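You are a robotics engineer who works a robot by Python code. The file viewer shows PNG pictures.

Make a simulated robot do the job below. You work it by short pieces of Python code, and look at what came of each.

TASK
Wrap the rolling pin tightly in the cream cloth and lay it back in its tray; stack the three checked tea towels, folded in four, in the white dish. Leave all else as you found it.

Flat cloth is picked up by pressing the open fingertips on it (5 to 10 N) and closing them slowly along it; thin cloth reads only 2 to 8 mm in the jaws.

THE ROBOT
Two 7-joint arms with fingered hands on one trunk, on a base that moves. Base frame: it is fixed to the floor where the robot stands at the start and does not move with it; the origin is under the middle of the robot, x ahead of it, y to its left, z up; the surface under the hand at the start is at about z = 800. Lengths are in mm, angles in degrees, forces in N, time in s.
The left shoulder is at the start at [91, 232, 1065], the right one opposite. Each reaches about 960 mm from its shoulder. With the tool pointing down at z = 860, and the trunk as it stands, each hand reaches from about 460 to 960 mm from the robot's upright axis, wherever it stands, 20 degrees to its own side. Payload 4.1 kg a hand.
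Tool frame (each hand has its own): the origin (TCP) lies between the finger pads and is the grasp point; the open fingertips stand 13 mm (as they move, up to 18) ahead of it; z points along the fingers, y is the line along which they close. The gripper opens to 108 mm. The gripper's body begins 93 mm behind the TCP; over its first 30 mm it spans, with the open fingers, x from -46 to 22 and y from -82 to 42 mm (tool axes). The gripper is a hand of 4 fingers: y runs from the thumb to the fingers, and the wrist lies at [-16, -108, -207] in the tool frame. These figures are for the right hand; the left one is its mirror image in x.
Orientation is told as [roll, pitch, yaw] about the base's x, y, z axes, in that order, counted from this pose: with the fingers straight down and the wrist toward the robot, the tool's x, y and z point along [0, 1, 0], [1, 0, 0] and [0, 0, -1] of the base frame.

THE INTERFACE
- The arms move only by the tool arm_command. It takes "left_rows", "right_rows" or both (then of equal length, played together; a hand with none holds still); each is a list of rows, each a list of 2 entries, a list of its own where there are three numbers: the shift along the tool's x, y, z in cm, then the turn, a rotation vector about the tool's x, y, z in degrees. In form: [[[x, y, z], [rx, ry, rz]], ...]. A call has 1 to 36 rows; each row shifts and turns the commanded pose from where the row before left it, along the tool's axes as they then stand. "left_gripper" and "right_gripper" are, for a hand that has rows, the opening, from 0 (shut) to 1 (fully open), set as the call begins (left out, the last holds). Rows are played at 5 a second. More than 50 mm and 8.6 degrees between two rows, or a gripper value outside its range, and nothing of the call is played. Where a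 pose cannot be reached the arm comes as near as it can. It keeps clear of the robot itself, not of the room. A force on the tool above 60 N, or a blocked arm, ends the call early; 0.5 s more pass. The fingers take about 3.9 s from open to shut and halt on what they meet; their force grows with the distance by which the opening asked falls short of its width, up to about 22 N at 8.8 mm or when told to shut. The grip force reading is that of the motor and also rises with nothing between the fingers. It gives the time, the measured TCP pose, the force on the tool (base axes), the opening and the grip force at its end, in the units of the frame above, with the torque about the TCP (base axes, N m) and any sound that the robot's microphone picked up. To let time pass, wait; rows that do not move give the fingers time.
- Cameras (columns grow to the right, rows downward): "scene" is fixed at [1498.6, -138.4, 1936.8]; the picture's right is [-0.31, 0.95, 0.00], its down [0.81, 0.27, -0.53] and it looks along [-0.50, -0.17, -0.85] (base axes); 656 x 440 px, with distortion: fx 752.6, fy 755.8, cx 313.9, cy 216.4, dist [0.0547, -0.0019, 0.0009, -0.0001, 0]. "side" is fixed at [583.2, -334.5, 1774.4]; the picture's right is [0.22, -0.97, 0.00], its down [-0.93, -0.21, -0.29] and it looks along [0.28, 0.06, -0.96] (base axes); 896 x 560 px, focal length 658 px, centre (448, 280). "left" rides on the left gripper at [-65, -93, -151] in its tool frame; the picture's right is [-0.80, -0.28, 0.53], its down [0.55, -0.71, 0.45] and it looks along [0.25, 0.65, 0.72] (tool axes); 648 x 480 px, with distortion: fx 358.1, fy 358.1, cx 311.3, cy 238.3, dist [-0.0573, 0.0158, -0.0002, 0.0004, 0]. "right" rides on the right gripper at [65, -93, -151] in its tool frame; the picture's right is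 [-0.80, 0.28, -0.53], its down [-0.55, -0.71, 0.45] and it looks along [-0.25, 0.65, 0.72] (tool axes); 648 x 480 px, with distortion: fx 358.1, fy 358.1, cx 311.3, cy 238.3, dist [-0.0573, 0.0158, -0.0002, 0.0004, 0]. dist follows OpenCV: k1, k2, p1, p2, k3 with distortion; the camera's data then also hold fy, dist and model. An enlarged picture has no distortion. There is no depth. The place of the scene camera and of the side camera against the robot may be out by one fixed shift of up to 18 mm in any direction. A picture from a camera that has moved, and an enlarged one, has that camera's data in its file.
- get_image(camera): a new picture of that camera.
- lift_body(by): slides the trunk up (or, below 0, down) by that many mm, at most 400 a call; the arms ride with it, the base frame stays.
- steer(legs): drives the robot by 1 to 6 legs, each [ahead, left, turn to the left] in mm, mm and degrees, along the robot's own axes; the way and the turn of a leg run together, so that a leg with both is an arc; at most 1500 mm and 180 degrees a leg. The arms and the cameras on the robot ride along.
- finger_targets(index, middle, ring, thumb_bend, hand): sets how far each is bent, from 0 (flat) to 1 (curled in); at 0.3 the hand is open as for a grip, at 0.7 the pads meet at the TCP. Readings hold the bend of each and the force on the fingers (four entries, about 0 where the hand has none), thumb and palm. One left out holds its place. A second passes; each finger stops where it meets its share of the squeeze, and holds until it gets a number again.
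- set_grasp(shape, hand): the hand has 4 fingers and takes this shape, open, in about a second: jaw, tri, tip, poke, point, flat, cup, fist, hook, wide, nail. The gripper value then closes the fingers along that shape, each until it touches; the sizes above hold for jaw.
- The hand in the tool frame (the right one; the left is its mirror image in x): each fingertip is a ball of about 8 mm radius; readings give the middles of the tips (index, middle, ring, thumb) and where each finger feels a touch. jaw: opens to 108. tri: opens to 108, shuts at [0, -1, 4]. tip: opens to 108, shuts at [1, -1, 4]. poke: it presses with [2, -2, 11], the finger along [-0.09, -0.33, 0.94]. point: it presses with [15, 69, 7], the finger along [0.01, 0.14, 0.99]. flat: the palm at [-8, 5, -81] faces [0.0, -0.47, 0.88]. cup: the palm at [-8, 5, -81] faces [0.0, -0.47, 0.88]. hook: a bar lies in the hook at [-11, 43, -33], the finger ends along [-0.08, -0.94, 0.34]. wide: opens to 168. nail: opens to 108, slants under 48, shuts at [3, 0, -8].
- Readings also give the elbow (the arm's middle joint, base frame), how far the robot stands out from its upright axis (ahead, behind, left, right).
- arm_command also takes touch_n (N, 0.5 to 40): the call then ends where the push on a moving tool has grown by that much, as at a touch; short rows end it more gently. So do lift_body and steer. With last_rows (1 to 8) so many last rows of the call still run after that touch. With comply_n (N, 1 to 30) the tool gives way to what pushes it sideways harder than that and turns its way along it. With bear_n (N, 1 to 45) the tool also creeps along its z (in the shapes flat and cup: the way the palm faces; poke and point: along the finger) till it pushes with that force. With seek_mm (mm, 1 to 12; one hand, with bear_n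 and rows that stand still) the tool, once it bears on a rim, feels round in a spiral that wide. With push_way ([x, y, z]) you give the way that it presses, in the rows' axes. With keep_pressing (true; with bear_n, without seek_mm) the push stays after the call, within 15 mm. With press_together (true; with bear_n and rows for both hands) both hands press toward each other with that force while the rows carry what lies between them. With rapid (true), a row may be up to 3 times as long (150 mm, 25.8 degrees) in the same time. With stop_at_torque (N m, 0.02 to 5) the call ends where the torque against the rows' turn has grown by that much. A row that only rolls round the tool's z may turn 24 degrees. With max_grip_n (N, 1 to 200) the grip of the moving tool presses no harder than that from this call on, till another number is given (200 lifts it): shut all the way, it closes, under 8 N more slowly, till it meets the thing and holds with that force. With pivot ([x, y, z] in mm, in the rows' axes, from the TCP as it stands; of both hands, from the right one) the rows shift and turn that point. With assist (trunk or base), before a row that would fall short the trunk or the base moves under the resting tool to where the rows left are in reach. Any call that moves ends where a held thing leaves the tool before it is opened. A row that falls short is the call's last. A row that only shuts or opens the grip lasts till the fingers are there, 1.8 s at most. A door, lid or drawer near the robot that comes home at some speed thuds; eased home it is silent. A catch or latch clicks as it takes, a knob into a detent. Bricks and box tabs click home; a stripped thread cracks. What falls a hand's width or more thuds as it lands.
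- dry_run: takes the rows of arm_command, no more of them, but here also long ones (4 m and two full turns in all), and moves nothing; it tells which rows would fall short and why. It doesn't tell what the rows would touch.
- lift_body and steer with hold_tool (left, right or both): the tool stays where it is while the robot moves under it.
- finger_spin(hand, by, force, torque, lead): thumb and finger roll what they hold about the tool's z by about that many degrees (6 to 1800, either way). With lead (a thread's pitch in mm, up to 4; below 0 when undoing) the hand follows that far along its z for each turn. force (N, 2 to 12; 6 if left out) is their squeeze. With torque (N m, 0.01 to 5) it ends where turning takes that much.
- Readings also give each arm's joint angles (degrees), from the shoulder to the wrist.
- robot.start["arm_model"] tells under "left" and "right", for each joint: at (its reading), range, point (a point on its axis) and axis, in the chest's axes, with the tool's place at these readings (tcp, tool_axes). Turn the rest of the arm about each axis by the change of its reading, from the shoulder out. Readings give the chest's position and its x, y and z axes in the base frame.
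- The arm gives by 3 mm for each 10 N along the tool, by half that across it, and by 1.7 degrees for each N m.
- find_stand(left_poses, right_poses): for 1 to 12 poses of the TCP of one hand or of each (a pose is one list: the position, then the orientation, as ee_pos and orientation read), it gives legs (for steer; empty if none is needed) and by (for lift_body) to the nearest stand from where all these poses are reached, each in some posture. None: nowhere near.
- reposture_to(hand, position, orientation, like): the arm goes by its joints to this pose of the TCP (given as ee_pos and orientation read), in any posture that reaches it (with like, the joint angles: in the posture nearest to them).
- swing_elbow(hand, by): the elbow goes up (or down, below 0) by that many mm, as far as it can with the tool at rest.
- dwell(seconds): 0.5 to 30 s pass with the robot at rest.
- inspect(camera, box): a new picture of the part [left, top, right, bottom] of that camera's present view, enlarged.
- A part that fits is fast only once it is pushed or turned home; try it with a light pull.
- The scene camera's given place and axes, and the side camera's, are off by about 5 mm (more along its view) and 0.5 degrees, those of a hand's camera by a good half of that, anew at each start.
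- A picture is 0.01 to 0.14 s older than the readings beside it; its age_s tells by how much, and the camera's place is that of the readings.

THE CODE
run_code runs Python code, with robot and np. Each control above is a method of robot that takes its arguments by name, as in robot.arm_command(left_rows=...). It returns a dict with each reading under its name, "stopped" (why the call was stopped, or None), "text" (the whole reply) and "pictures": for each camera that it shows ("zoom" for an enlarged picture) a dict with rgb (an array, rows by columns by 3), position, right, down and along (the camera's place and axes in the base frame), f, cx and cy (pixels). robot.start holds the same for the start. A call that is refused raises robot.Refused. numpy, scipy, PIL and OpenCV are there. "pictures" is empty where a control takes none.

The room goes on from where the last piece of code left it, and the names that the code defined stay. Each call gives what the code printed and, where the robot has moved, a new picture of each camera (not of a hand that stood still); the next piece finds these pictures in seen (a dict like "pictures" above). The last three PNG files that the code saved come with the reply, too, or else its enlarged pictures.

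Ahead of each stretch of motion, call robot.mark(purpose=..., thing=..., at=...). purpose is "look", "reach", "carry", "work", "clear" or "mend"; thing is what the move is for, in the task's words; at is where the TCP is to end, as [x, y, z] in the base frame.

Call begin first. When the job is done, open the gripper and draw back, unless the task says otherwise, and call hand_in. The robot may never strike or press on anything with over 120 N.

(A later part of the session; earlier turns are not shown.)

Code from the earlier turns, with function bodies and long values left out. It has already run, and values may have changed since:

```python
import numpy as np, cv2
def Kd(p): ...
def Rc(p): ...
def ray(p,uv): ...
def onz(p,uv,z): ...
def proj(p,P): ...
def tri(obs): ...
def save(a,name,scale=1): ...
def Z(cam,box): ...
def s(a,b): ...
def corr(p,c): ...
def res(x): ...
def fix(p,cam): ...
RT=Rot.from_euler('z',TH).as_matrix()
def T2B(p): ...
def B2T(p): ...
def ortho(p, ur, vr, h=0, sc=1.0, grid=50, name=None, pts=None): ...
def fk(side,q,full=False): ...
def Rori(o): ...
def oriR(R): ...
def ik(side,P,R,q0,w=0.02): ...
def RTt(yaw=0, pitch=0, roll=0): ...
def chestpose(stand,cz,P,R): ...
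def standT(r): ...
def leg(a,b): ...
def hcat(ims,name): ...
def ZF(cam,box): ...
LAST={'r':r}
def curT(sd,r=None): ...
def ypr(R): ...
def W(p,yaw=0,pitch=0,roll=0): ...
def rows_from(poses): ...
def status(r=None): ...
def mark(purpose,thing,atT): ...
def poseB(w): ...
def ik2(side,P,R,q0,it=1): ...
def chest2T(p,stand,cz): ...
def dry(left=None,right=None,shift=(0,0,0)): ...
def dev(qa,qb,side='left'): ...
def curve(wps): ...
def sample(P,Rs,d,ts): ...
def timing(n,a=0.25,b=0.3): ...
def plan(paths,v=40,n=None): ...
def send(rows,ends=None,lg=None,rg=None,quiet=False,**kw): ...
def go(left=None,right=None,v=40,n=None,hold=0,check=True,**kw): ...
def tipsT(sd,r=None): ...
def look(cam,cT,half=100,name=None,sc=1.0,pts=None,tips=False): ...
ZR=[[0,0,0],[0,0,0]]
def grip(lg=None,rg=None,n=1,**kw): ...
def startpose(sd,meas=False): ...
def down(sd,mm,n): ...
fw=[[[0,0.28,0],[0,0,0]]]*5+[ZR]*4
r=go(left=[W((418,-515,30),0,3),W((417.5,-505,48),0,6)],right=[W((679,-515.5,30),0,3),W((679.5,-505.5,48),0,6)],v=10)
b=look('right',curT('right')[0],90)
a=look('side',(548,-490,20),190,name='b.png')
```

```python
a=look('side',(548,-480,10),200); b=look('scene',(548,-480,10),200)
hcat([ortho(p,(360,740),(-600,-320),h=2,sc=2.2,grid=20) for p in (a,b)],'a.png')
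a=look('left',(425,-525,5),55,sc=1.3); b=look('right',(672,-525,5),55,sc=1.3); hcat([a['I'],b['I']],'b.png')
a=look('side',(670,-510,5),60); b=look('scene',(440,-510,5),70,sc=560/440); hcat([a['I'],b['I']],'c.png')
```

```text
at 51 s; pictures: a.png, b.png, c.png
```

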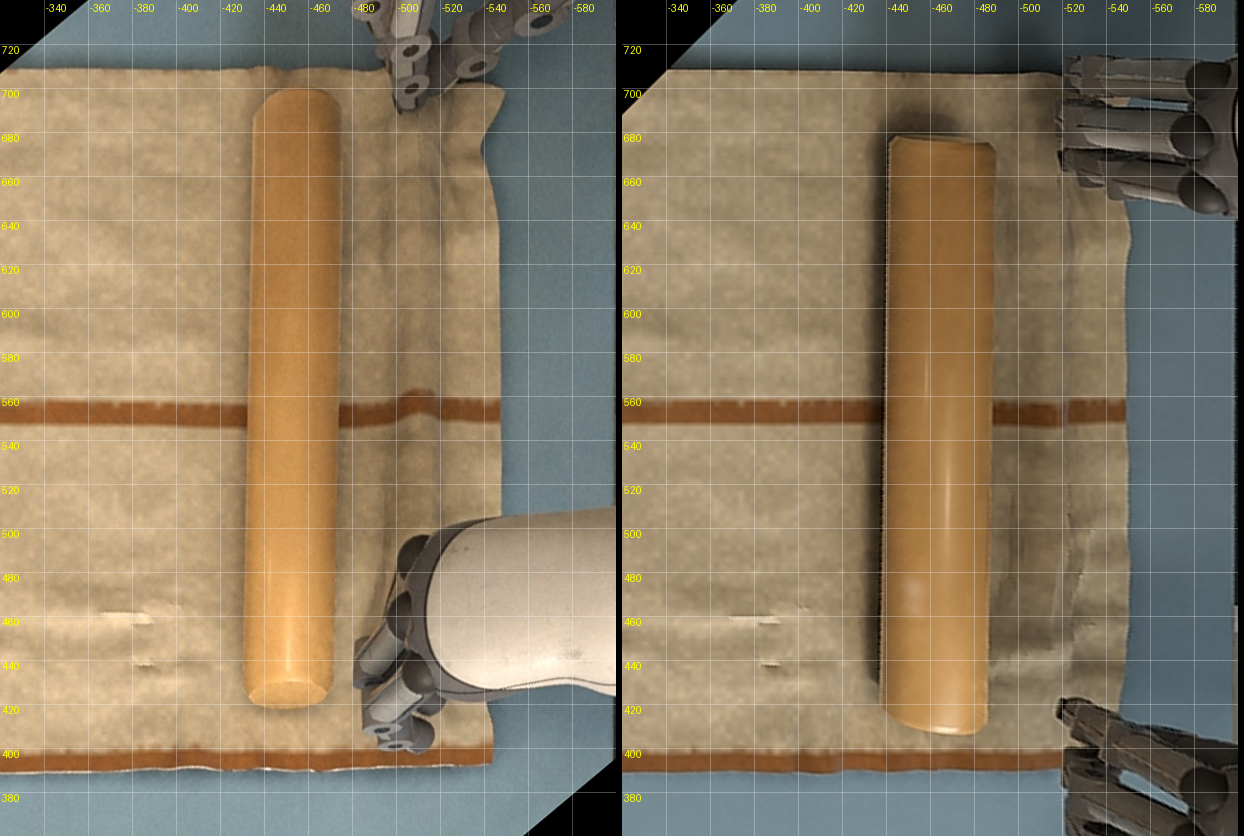

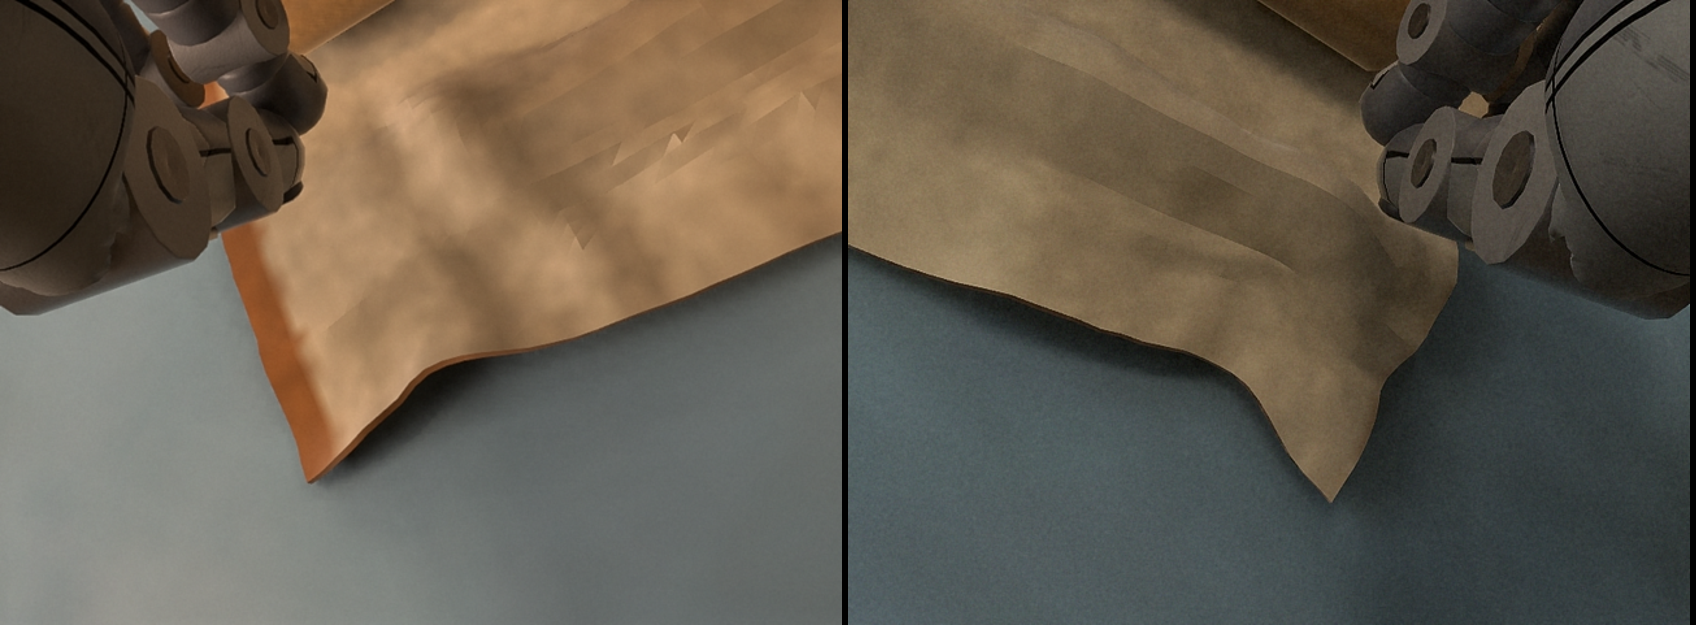

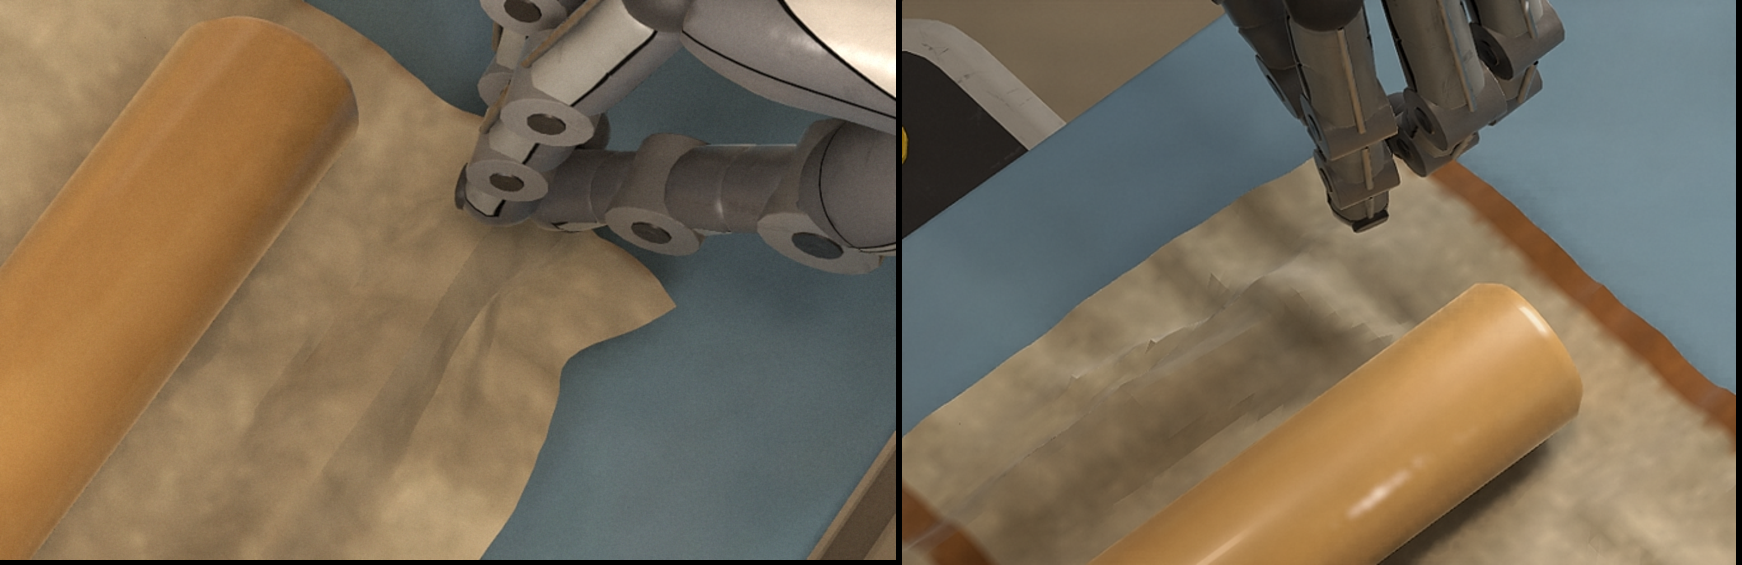

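```python
def status(r=None):
    r=r or LAST['r']
    print('t',r['t'],'stopped',r['stopped'],'stand',standT(r),'cz',r['chest position'][2])
    for sd in('left','right'):
        if sd+'_ee_pos' not in r: continue
        p,R=curT(sd,r)
        print(sd,p,ypr(R),'F',RT.T@np.array(r[sd+'_ft_force']),'Tq(tool,Ncm)',100*R.T@RT.T@np.array(r[sd+'_ft_torque']),'w',r[sd+'_width'],'g',r[sd+'_grasp_force'],'ff',r[sd+'_finger forces'],'q',np.round(r[sd+'_joint angles']))
        print('    tips',r[sd+'_fingertips'],'touch',r.get(sd+'_touch'))
mark('mend','cream cloth',(658,-514,13))
r=go(left=[W((440,-516,44),0,4),W((453,-516,36),0,2),W((455,-515,18),0,1)],right=[W((668,-516,44),0,4),W((660,-516,36),0,2),W((659,-515,18),0,1)],lg=0.39,rg=0.39,v=9,hold=2)
a=look('left',curT('left')[0],70); b=look('right',curT('right')[0],70); hcat([a['I'],b['I']],'a.png')
```

```text
t 53.4 stopped None stand [ 544.6 -997.2   89.9] cz 1200.3
left [ 455.  -515.2   17.3] [ 0.   1.5 -0.2] F [ 1.1 -0.6  1.2] Tq(tool,Ncm) [ -0.   29.8 -28.2] w 43.0 g 0.0 ff [0.0, 0.0, 0.1, 0.0, 0.1, 0.0] q [ 44.  43. -82. 134.   9. -95.  97.]
    tips [[-8.2, 27.6, 4.8], [9.2, 28.6, 5.3], [27.5, 29.1, 0.7], [2.6, -30.0, 2.8]] touch None
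right [ 659.2 -514.8   17.3] [ 0.1  1.7 -0. ] F [0.1 0.9 0.2] Tq(tool,Ncm) [ 18.8   9.1 -19.7] w 41.8 g 0.0 ff [0.0, 0.0, 0.1, 0.0, 0.0, 0.0] q [ 22.  34. -58. 133.   0. -98.  70.]
    tips [[7.7, 29.0, 4.3], [-9.1, 27.4, 4.5], [-27.5, 28.3, 0.3], [-1.9, -28.9, 3.1]] touch None
at 53 s; pictures: scene, right, left, side, a.png
```

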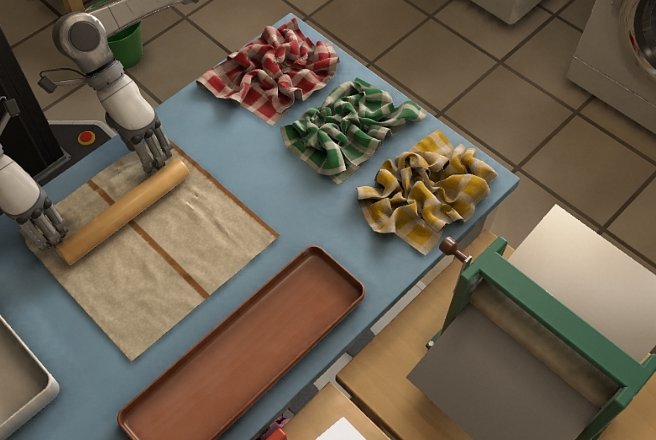

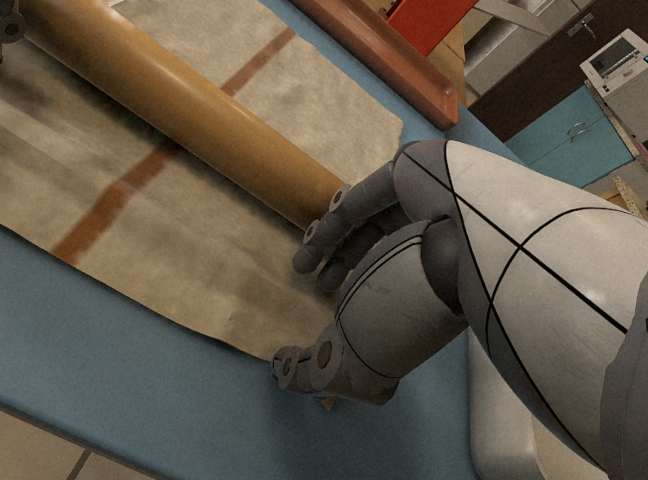

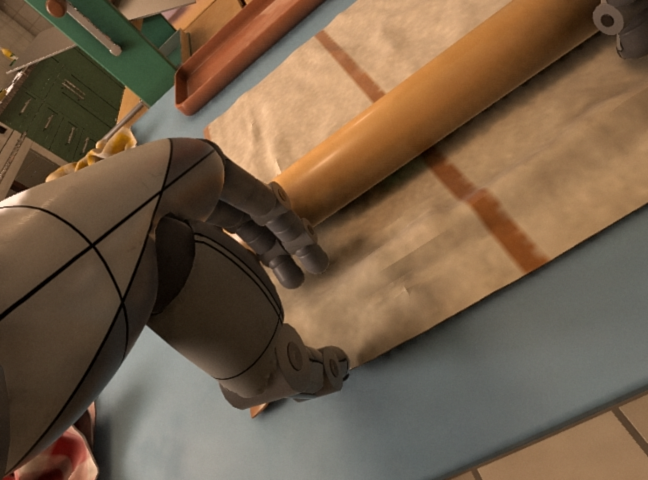

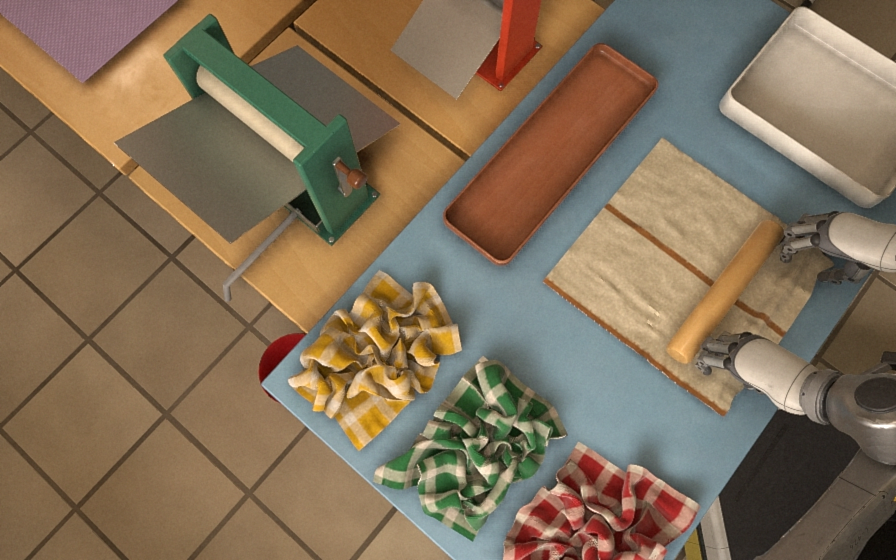

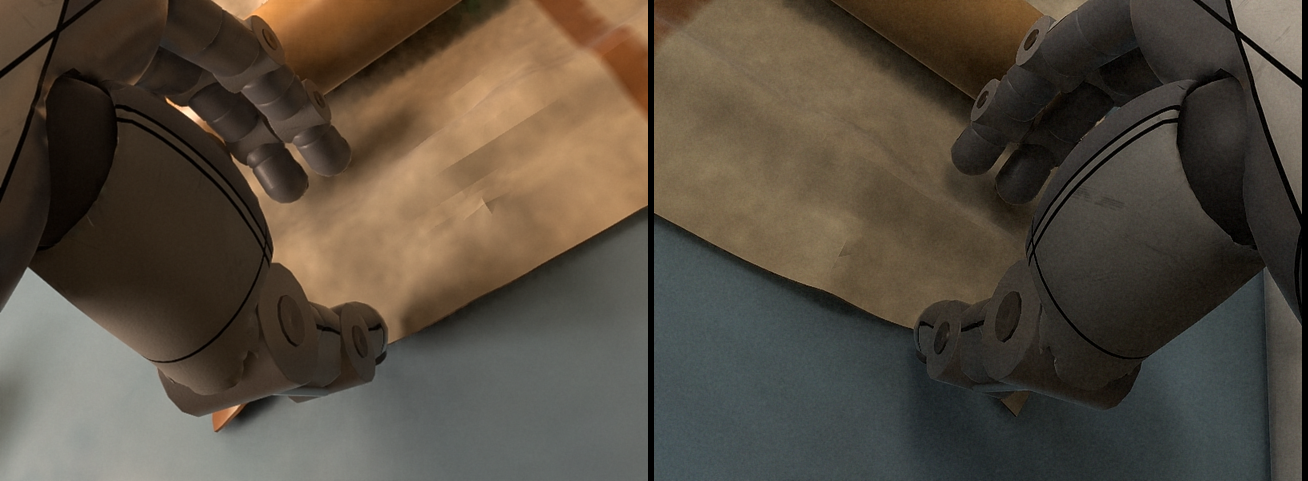

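```python
rw=[[[0,0.2,0.1],[0,0,0]]]*2+[ZR]*4
r=send({'left':rw,'right':rw},bear_n=9)
fw=[[[0,0.28,0],[0,0,0]]]*4+[ZR]*1
r=send({'left':fw,'right':fw},lg=0.17,rg=0.17,bear_n=9)
a=look('left',curT('left')[0],60); b=look('right',curT('right')[0],60); hcat([a['I'],b['I']],'a.png')
a=look('side',curT('left')[0],60); b=look('side',curT('right')[0],60); hcat([a['I'],b['I']],'b.png')
```

```text
t 55.1 stopped None stand [ 544.6 -997.2   89.9] cz 1200.3
left [ 455.  -511.6   13.5] [-0.1  1.2  0.1] F [ 2.2 -1.7  8.1] Tq(tool,Ncm) [ 28.8  28.5 -22.4] w 41.2 g 0.1 ff [0.0, 0.1, 0.0, 0.0, 0.0, 0.0] q [ 45.  43. -82. 132.  10. -94.  96.]
    tips [[-8.2, 27.6, 4.8], [9.2, 28.6, 5.3], [27.5, 29.1, 0.7], [2.6, -30.0, 2.8]] touch None
right [ 659.1 -511.2   12. ] [0.2 1.  0.3] F [ 0.  -0.8  8.3] Tq(tool,Ncm) [ 51.6   0.6 -29.7] w 43.0 g 0.1 ff [0.0, 0.0, 0.0, 0.1, 7.4, 0.0] q [ 22.  34. -58. 131.   1. -97.  69.]
    tips [[7.7, 29.0, 4.3], [-10.3, 29.4, 4.0], [-27.5, 28.3, 0.3], [-1.8, -29.8, 2.7]] touch [None, None, None, [1.1, -34.2, 13.3]]
t 56.6 stopped None stand [ 544.7 -997.2   89.9] cz 1200.3
left [ 455.5 -499.9   11.4] [-0.1  1.3 -0. ] F [ 1.8 -1.4  3.7] Tq(tool,Ncm) [-26.7  25.3 -24.4] w 11.8 g 2.6 ff [0.0, 0.1, 0.0, 0.0, 0.0, 0.0] q [ 45.  43. -81. 131.  10. -93.  96.]
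    tips [[-8.3, 9.6, 3.3], [10.1, 11.4, 2.8], [26.8, 9.2, 0.4], [0.0, -8.5, 1.3]] touch None
right [ 658.9 -499.3   10.6] [0.1 1.4 0.2] F [-0.5 -0.4  2.8] Tq(tool,Ncm) [ -9.4 -20.9  -4.5] w 14.0 g 2.6 ff [0.0, 0.1, 0.1, 0.0, 0.0, 0.0] q [ 23.  34. -57. 130.   2. -95.  69.]
    tips [[7.5, 10.1, 3.0], [-10.0, 13.7, 3.6], [-27.6, 9.8, 0.8], [1.2, -8.0, 1.0]] touch None
at 57 s; pictures: scene, right, left, side, a.png, b.png
```

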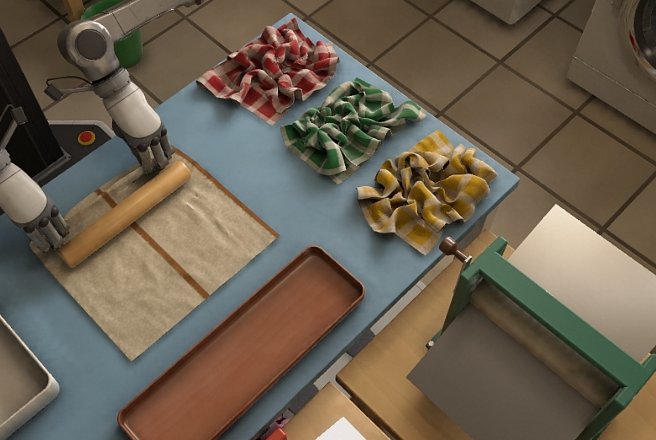

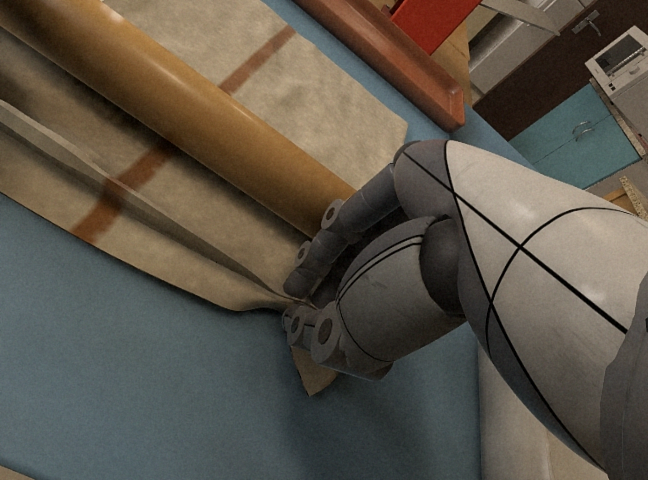

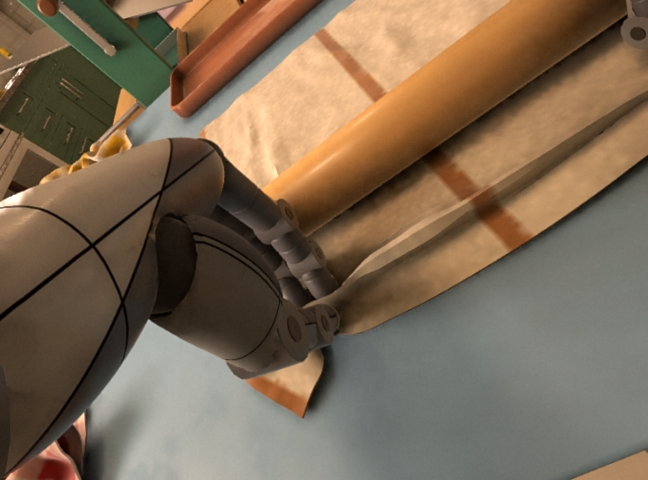

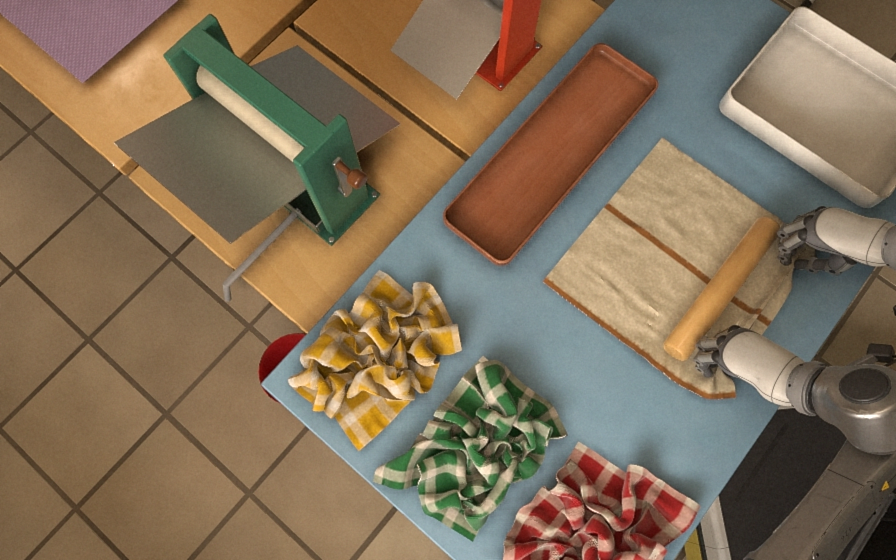

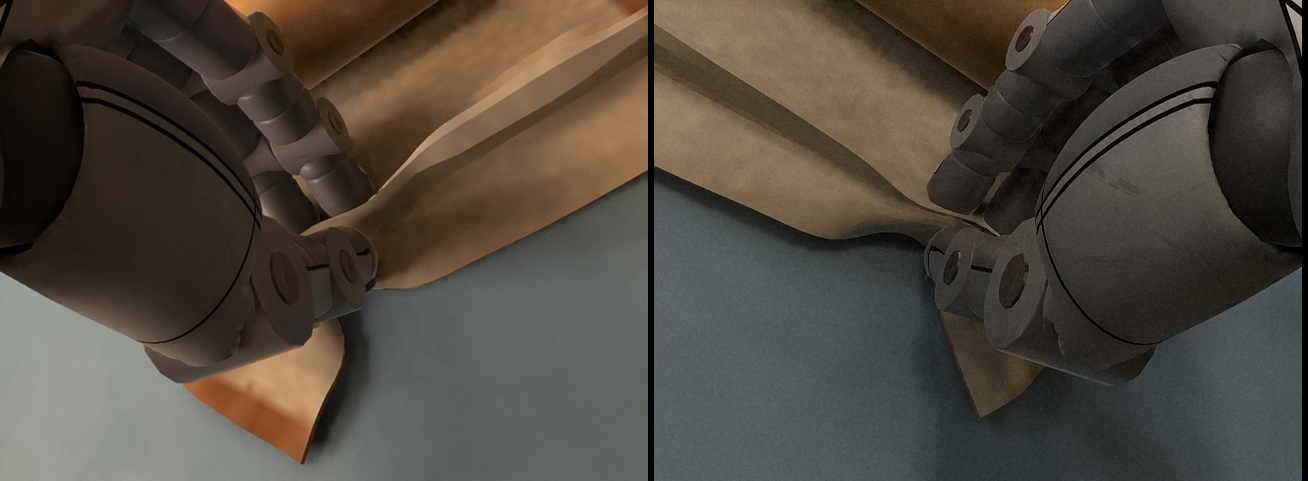

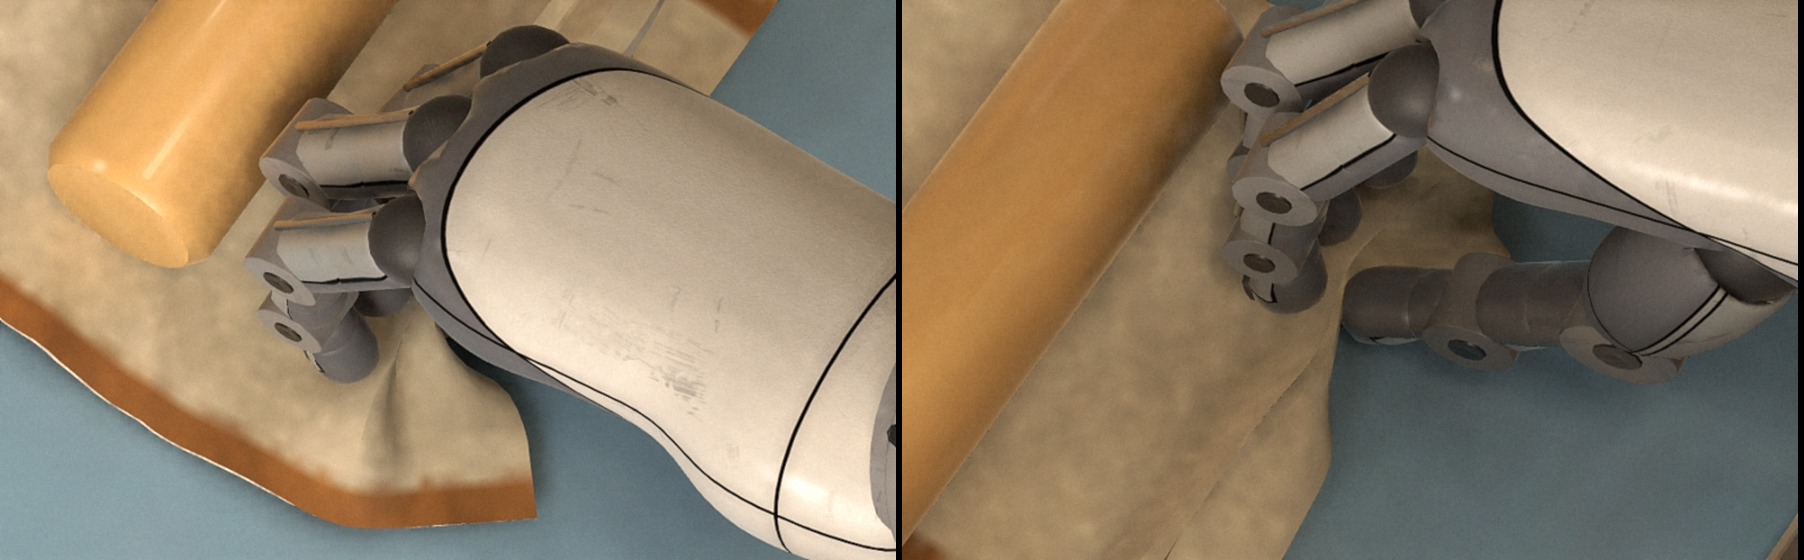

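```python
fw=[[[0,0.2,0.07],[0,0,0]]]*2+[ZR]*4
r=send({'left':fw,'right':fw},lg=0,rg=0,bear_n=8)
a=look('left',curT('left')[0],50); b=look('right',curT('right')[0],50); hcat([a['I'],b['I']],'a.png')
a=look('side',curT('left')[0],50); b=look('side',curT('right')[0],50); hcat([a['I'],b['I']],'b.png')
```

```text
t 58.4 stopped None stand [ 544.6 -997.2   89.9] cz 1200.4
left [ 454.9 -495.9   11.4] [-0.1  1.5  0. ] F [ 1.2 -1.3  8.5] Tq(tool,Ncm) [-14.7  22.3 -13.4] w 2.8 g 22.4 ff [0.0, 0.1, 0.0, 0.0, 0.1, 0.0] q [ 45.  43. -81. 130.  10. -92.  96.]
    tips [[-9.0, 7.0, 3.5], [9.4, 6.2, 2.2], [26.8, 4.0, 0.4], [-2.3, -4.8, 0.4]] touch None
right [ 658.4 -495.5   10.8] [0.2 1.6 0.4] F [-0.1 -0.7  9.3] Tq(tool,Ncm) [ 4.1 -5.2 -6.1] w 6.5 g 21.8 ff [0.0, 0.0, 0.1, 0.0, 0.0, 0.1] q [ 23.  34. -57. 129.   2. -95.  69.]
    tips [[8.8, 9.4, 3.8], [-9.7, 6.9, 1.8], [-26.1, 5.9, 0.6], [1.9, -5.4, 0.1]] touch None
at 59 s; pictures: scene, right, left, side, a.png, b.png
```

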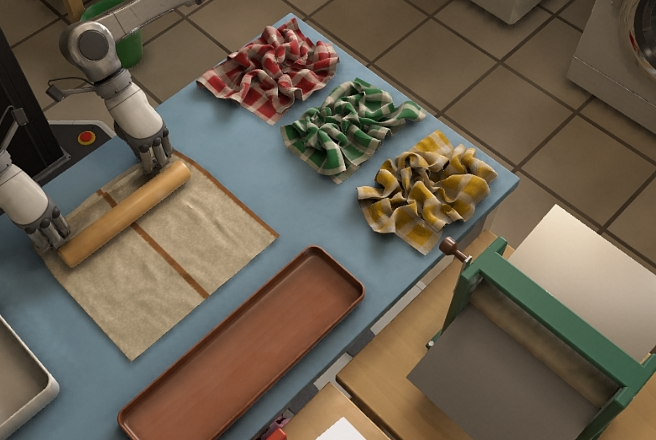

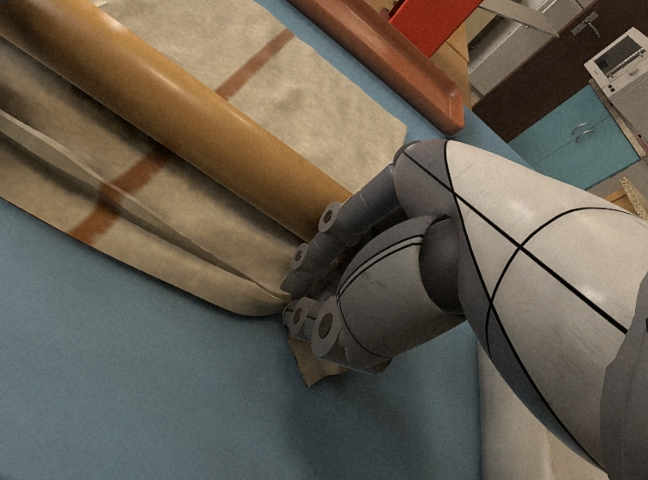

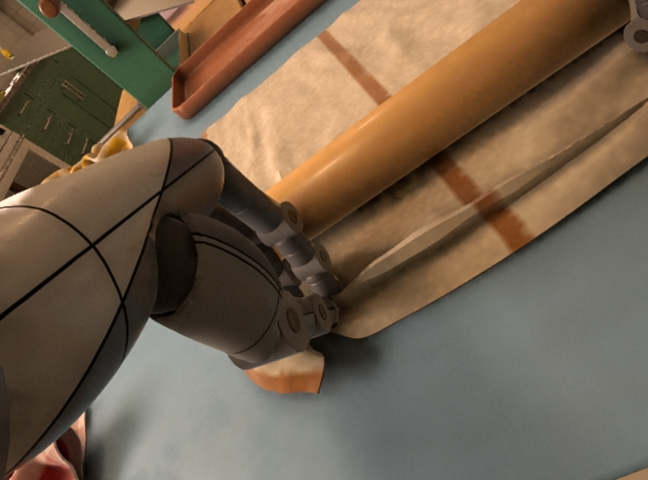

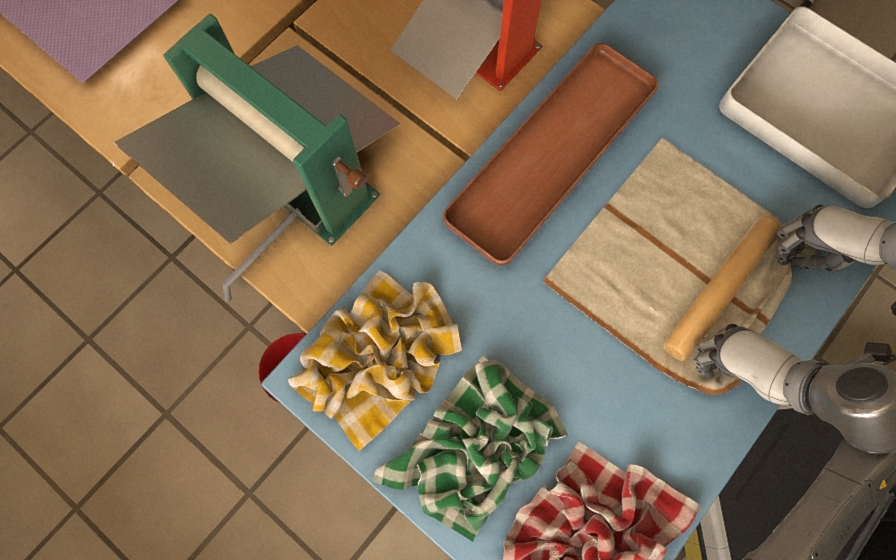

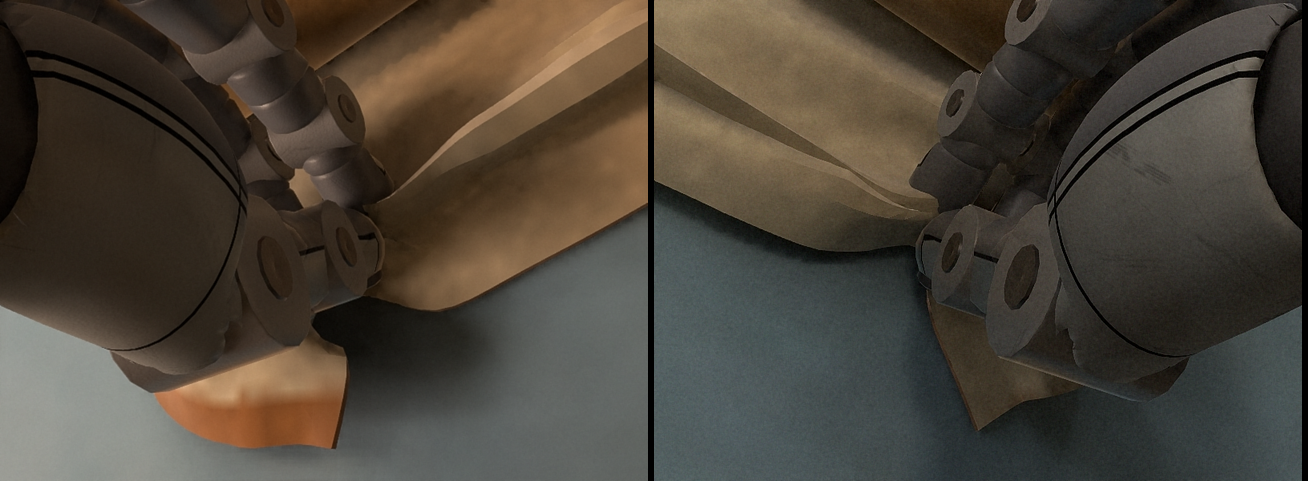

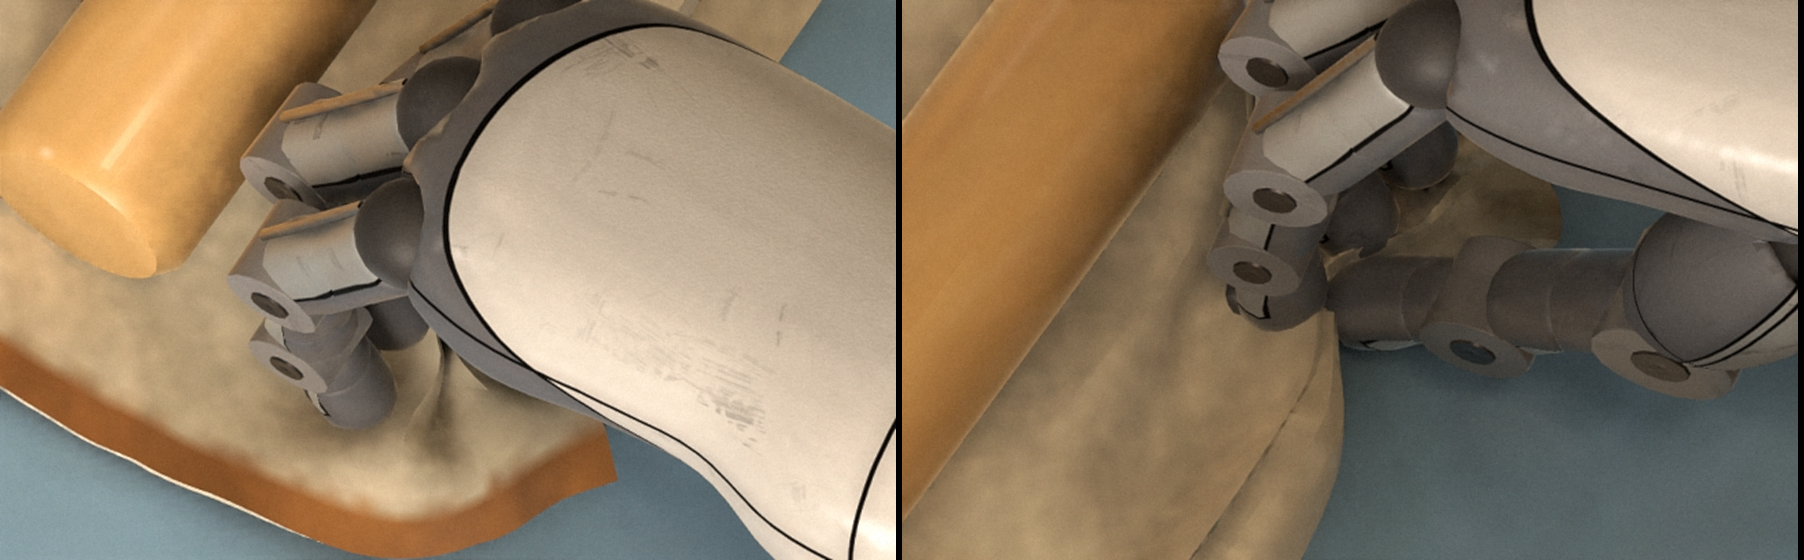

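```python
mark('work','cream cloth',(658,-355,55))
r=go(left=[W((455,-492,28),0,2),W((455,-483,43),0,3),W((455,-472,53),0,4)],right=[W((658,-492,28),0,2),W((658,-483,43),0,3),W((658,-472,53),0,4)],v=8)
a=look('left',curT('left')[0],90); b=look('right',curT('right')[0],90); hcat([a['I'],b['I']],'a.png')
a=look('side',(548,-450,20),170); b=look('scene',(548,-450,20),170,sc=560/440); hcat([a['I'],b['I']],'b.png')
```

```text
t 61.0 stopped None stand [ 544.6 -997.2   89.9] cz 1200.3
left [ 454.9 -471.7   49.1] [0.1 3.7 0.3] F [ 1.1 -0.6  0.2] Tq(tool,Ncm) [-4.  -8.3  3.5] w 0.0 g 22.0 ff [0.1, 0.0, 0.0, 0.0, 0.1, 0.0] q [ 48.  43. -78. 131.  13. -94.  94.]
    tips [[-7.6, 7.1, 4.0], [10.4, 4.9, 3.9], [26.7, 1.7, 0.8], [-2.0, -3.5, 2.4]] touch None
right [ 658.1 -471.5   48.6] [-0.1  3.7 -0.4] F [-1.6  0.4 -0.3] Tq(tool,Ncm) [15.7 -5.   6.6] w 0.0 g 21.7 ff [0.0, 0.0, 0.0, 0.0, 0.0, 0.0] q [ 27.  33. -54. 130.   4. -99.  67.]
    tips [[12.7, 7.1, 5.1], [-8.9, 5.2, 3.7], [-27.2, 0.6, 1.6], [1.8, -2.8, 1.8]] touch None
at 61 s; pictures: scene, right, left, side, a.png, b.png
```

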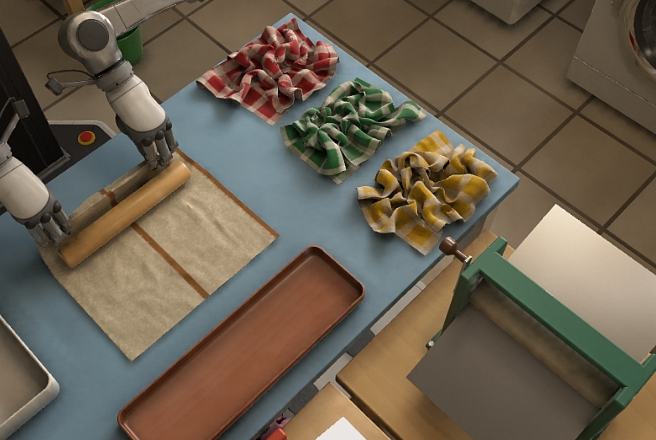

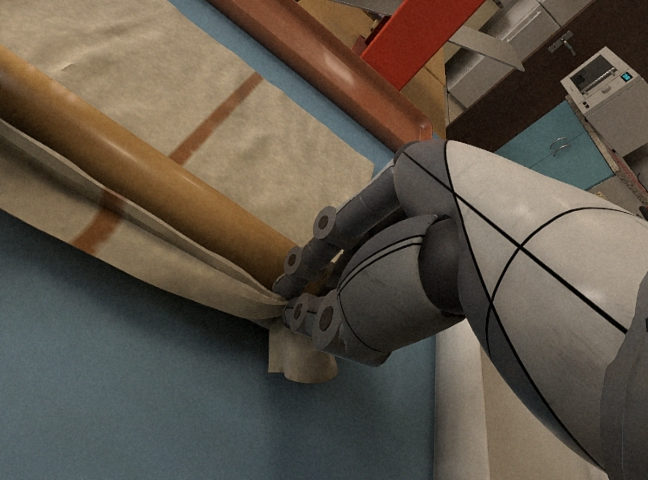

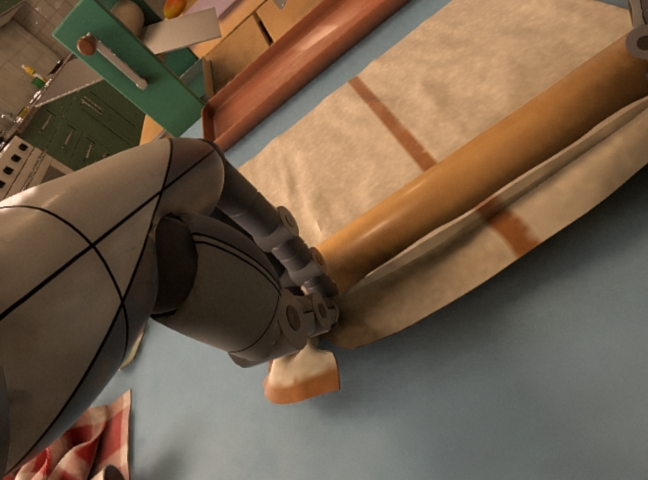

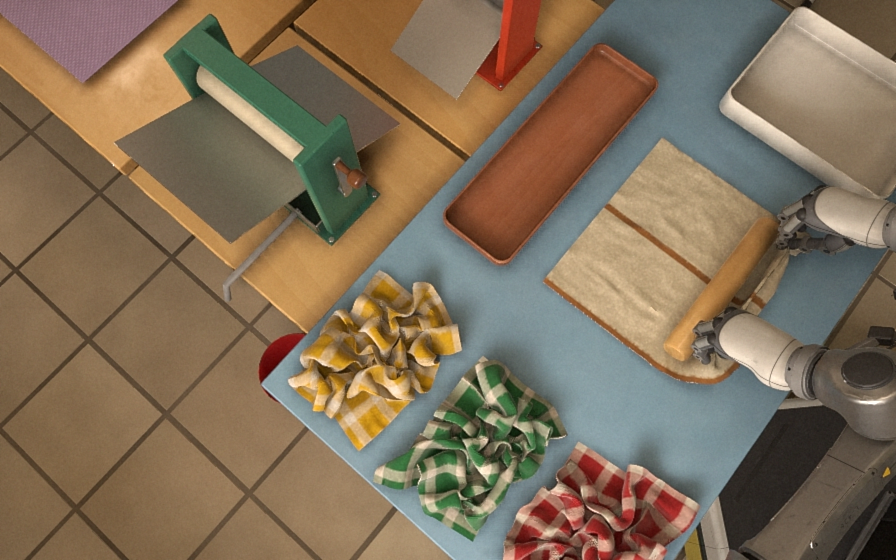

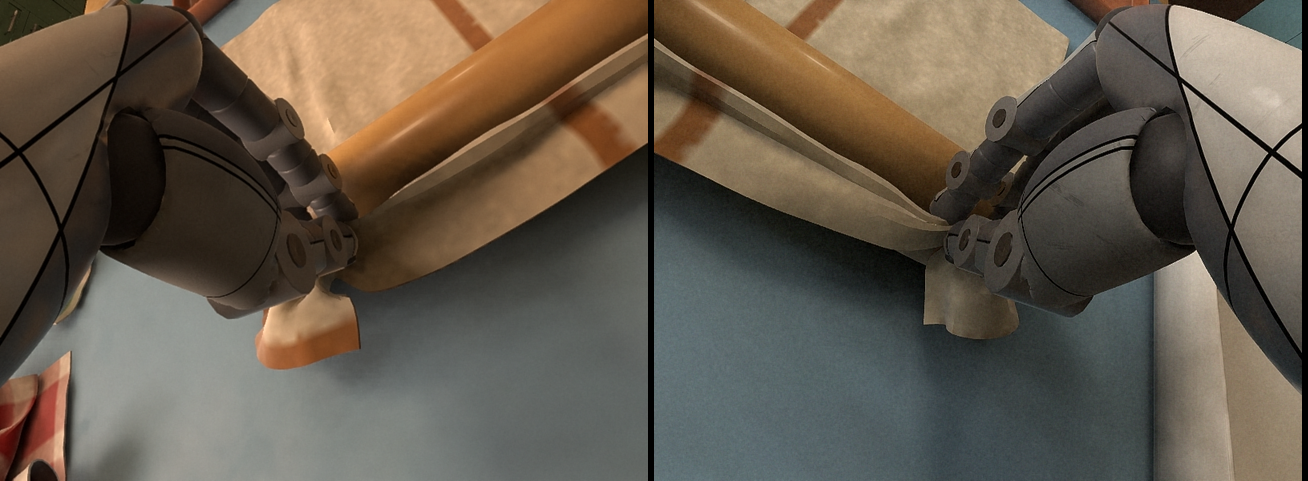

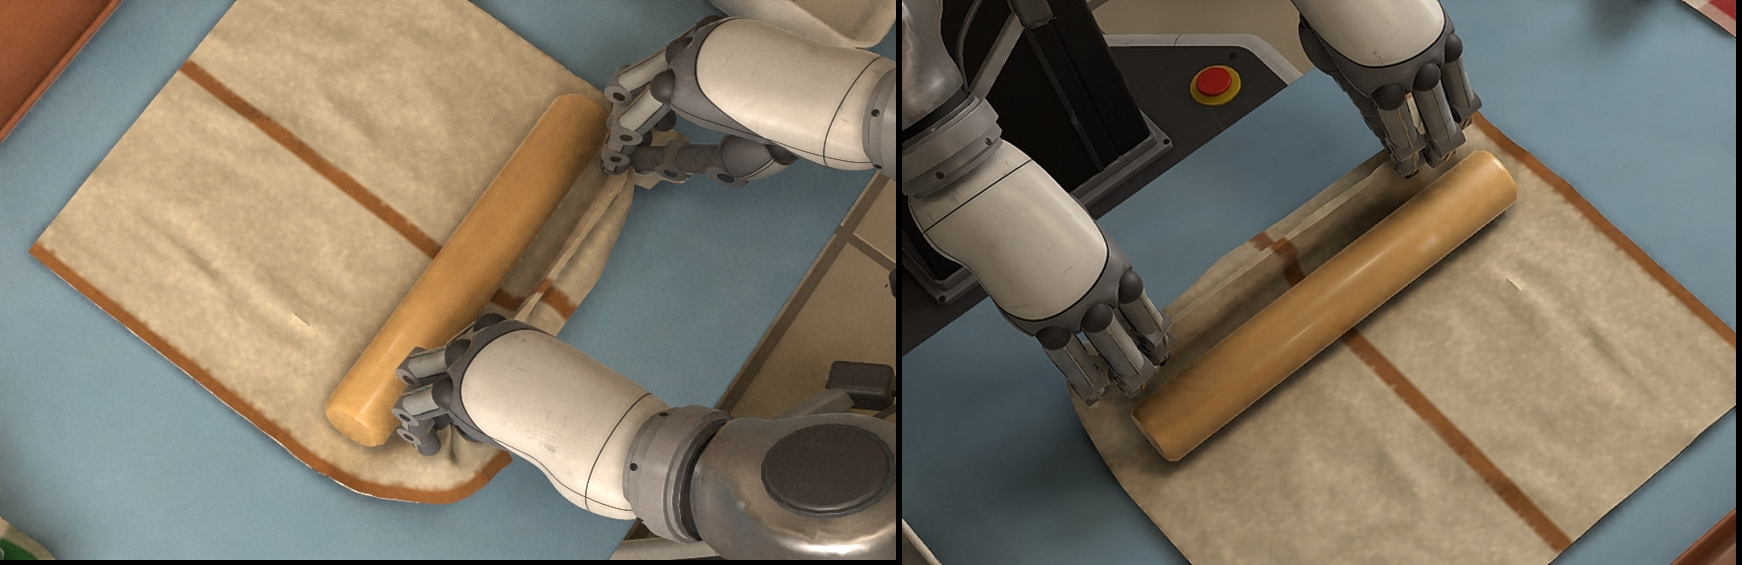

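```python
def two(pts,uL,uR,**kw):
    return go(left=[W((uL,v_,h_),0,pt) for v_,h_,pt in pts],right=[W((uR,v_,h_),0,pt) for v_,h_,pt in pts],**kw)
r=two([(-457,59,3),(-437,62,2),(-405,61,0)],454.5,658.5,v=9)
a=look('left',curT('left')[0],100); b=look('right',curT('right')[0],100); hcat([a['I'],b['I']],'a.png')
a=look('side',(548,-420,20),170); b=look('scene',(548,-420,20),170,sc=560/440); hcat([a['I'],b['I']],'b.png')
```

```text
t 63.7 stopped None stand [ 544.6 -997.2   89.9] cz 1200.5
left [ 455.  -405.2   61.1] [-0.2  0.3 -0.3] F [ 2.3 -1.5 -1.5] Tq(tool,Ncm) [-33.6   4.7 -14.8] w 0.0 g 21.9 ff [0.0, 0.0, 0.0, 0.1, 0.1, 0.0] q [ 54.  43. -73. 122.  25. -86.  89.]
    tips [[-7.6, 7.1, 4.0], [10.5, 5.2, 3.7], [27.8, 0.5, 1.4], [-2.0, -3.5, 2.4]] touch None
right [ 658.3 -404.9   61.4] [-0.   0.2  0.1] F [-1.4  0.2  0. ] Tq(tool,Ncm) [13.9 -8.1 -7. ] w 0.0 g 22.3 ff [0.1, 0.0, 0.0, 0.0, 0.1, 0.0] q [ 34.  32. -48. 120.  15. -96.  64.]
    tips [[15.2, 4.9, 5.0], [-11.4, 4.4, 4.8], [-27.2, 0.6, 1.6], [2.2, -2.7, 1.5]] touch None
at 64 s; pictures: scene, right, left, side, a.png, b.png
```

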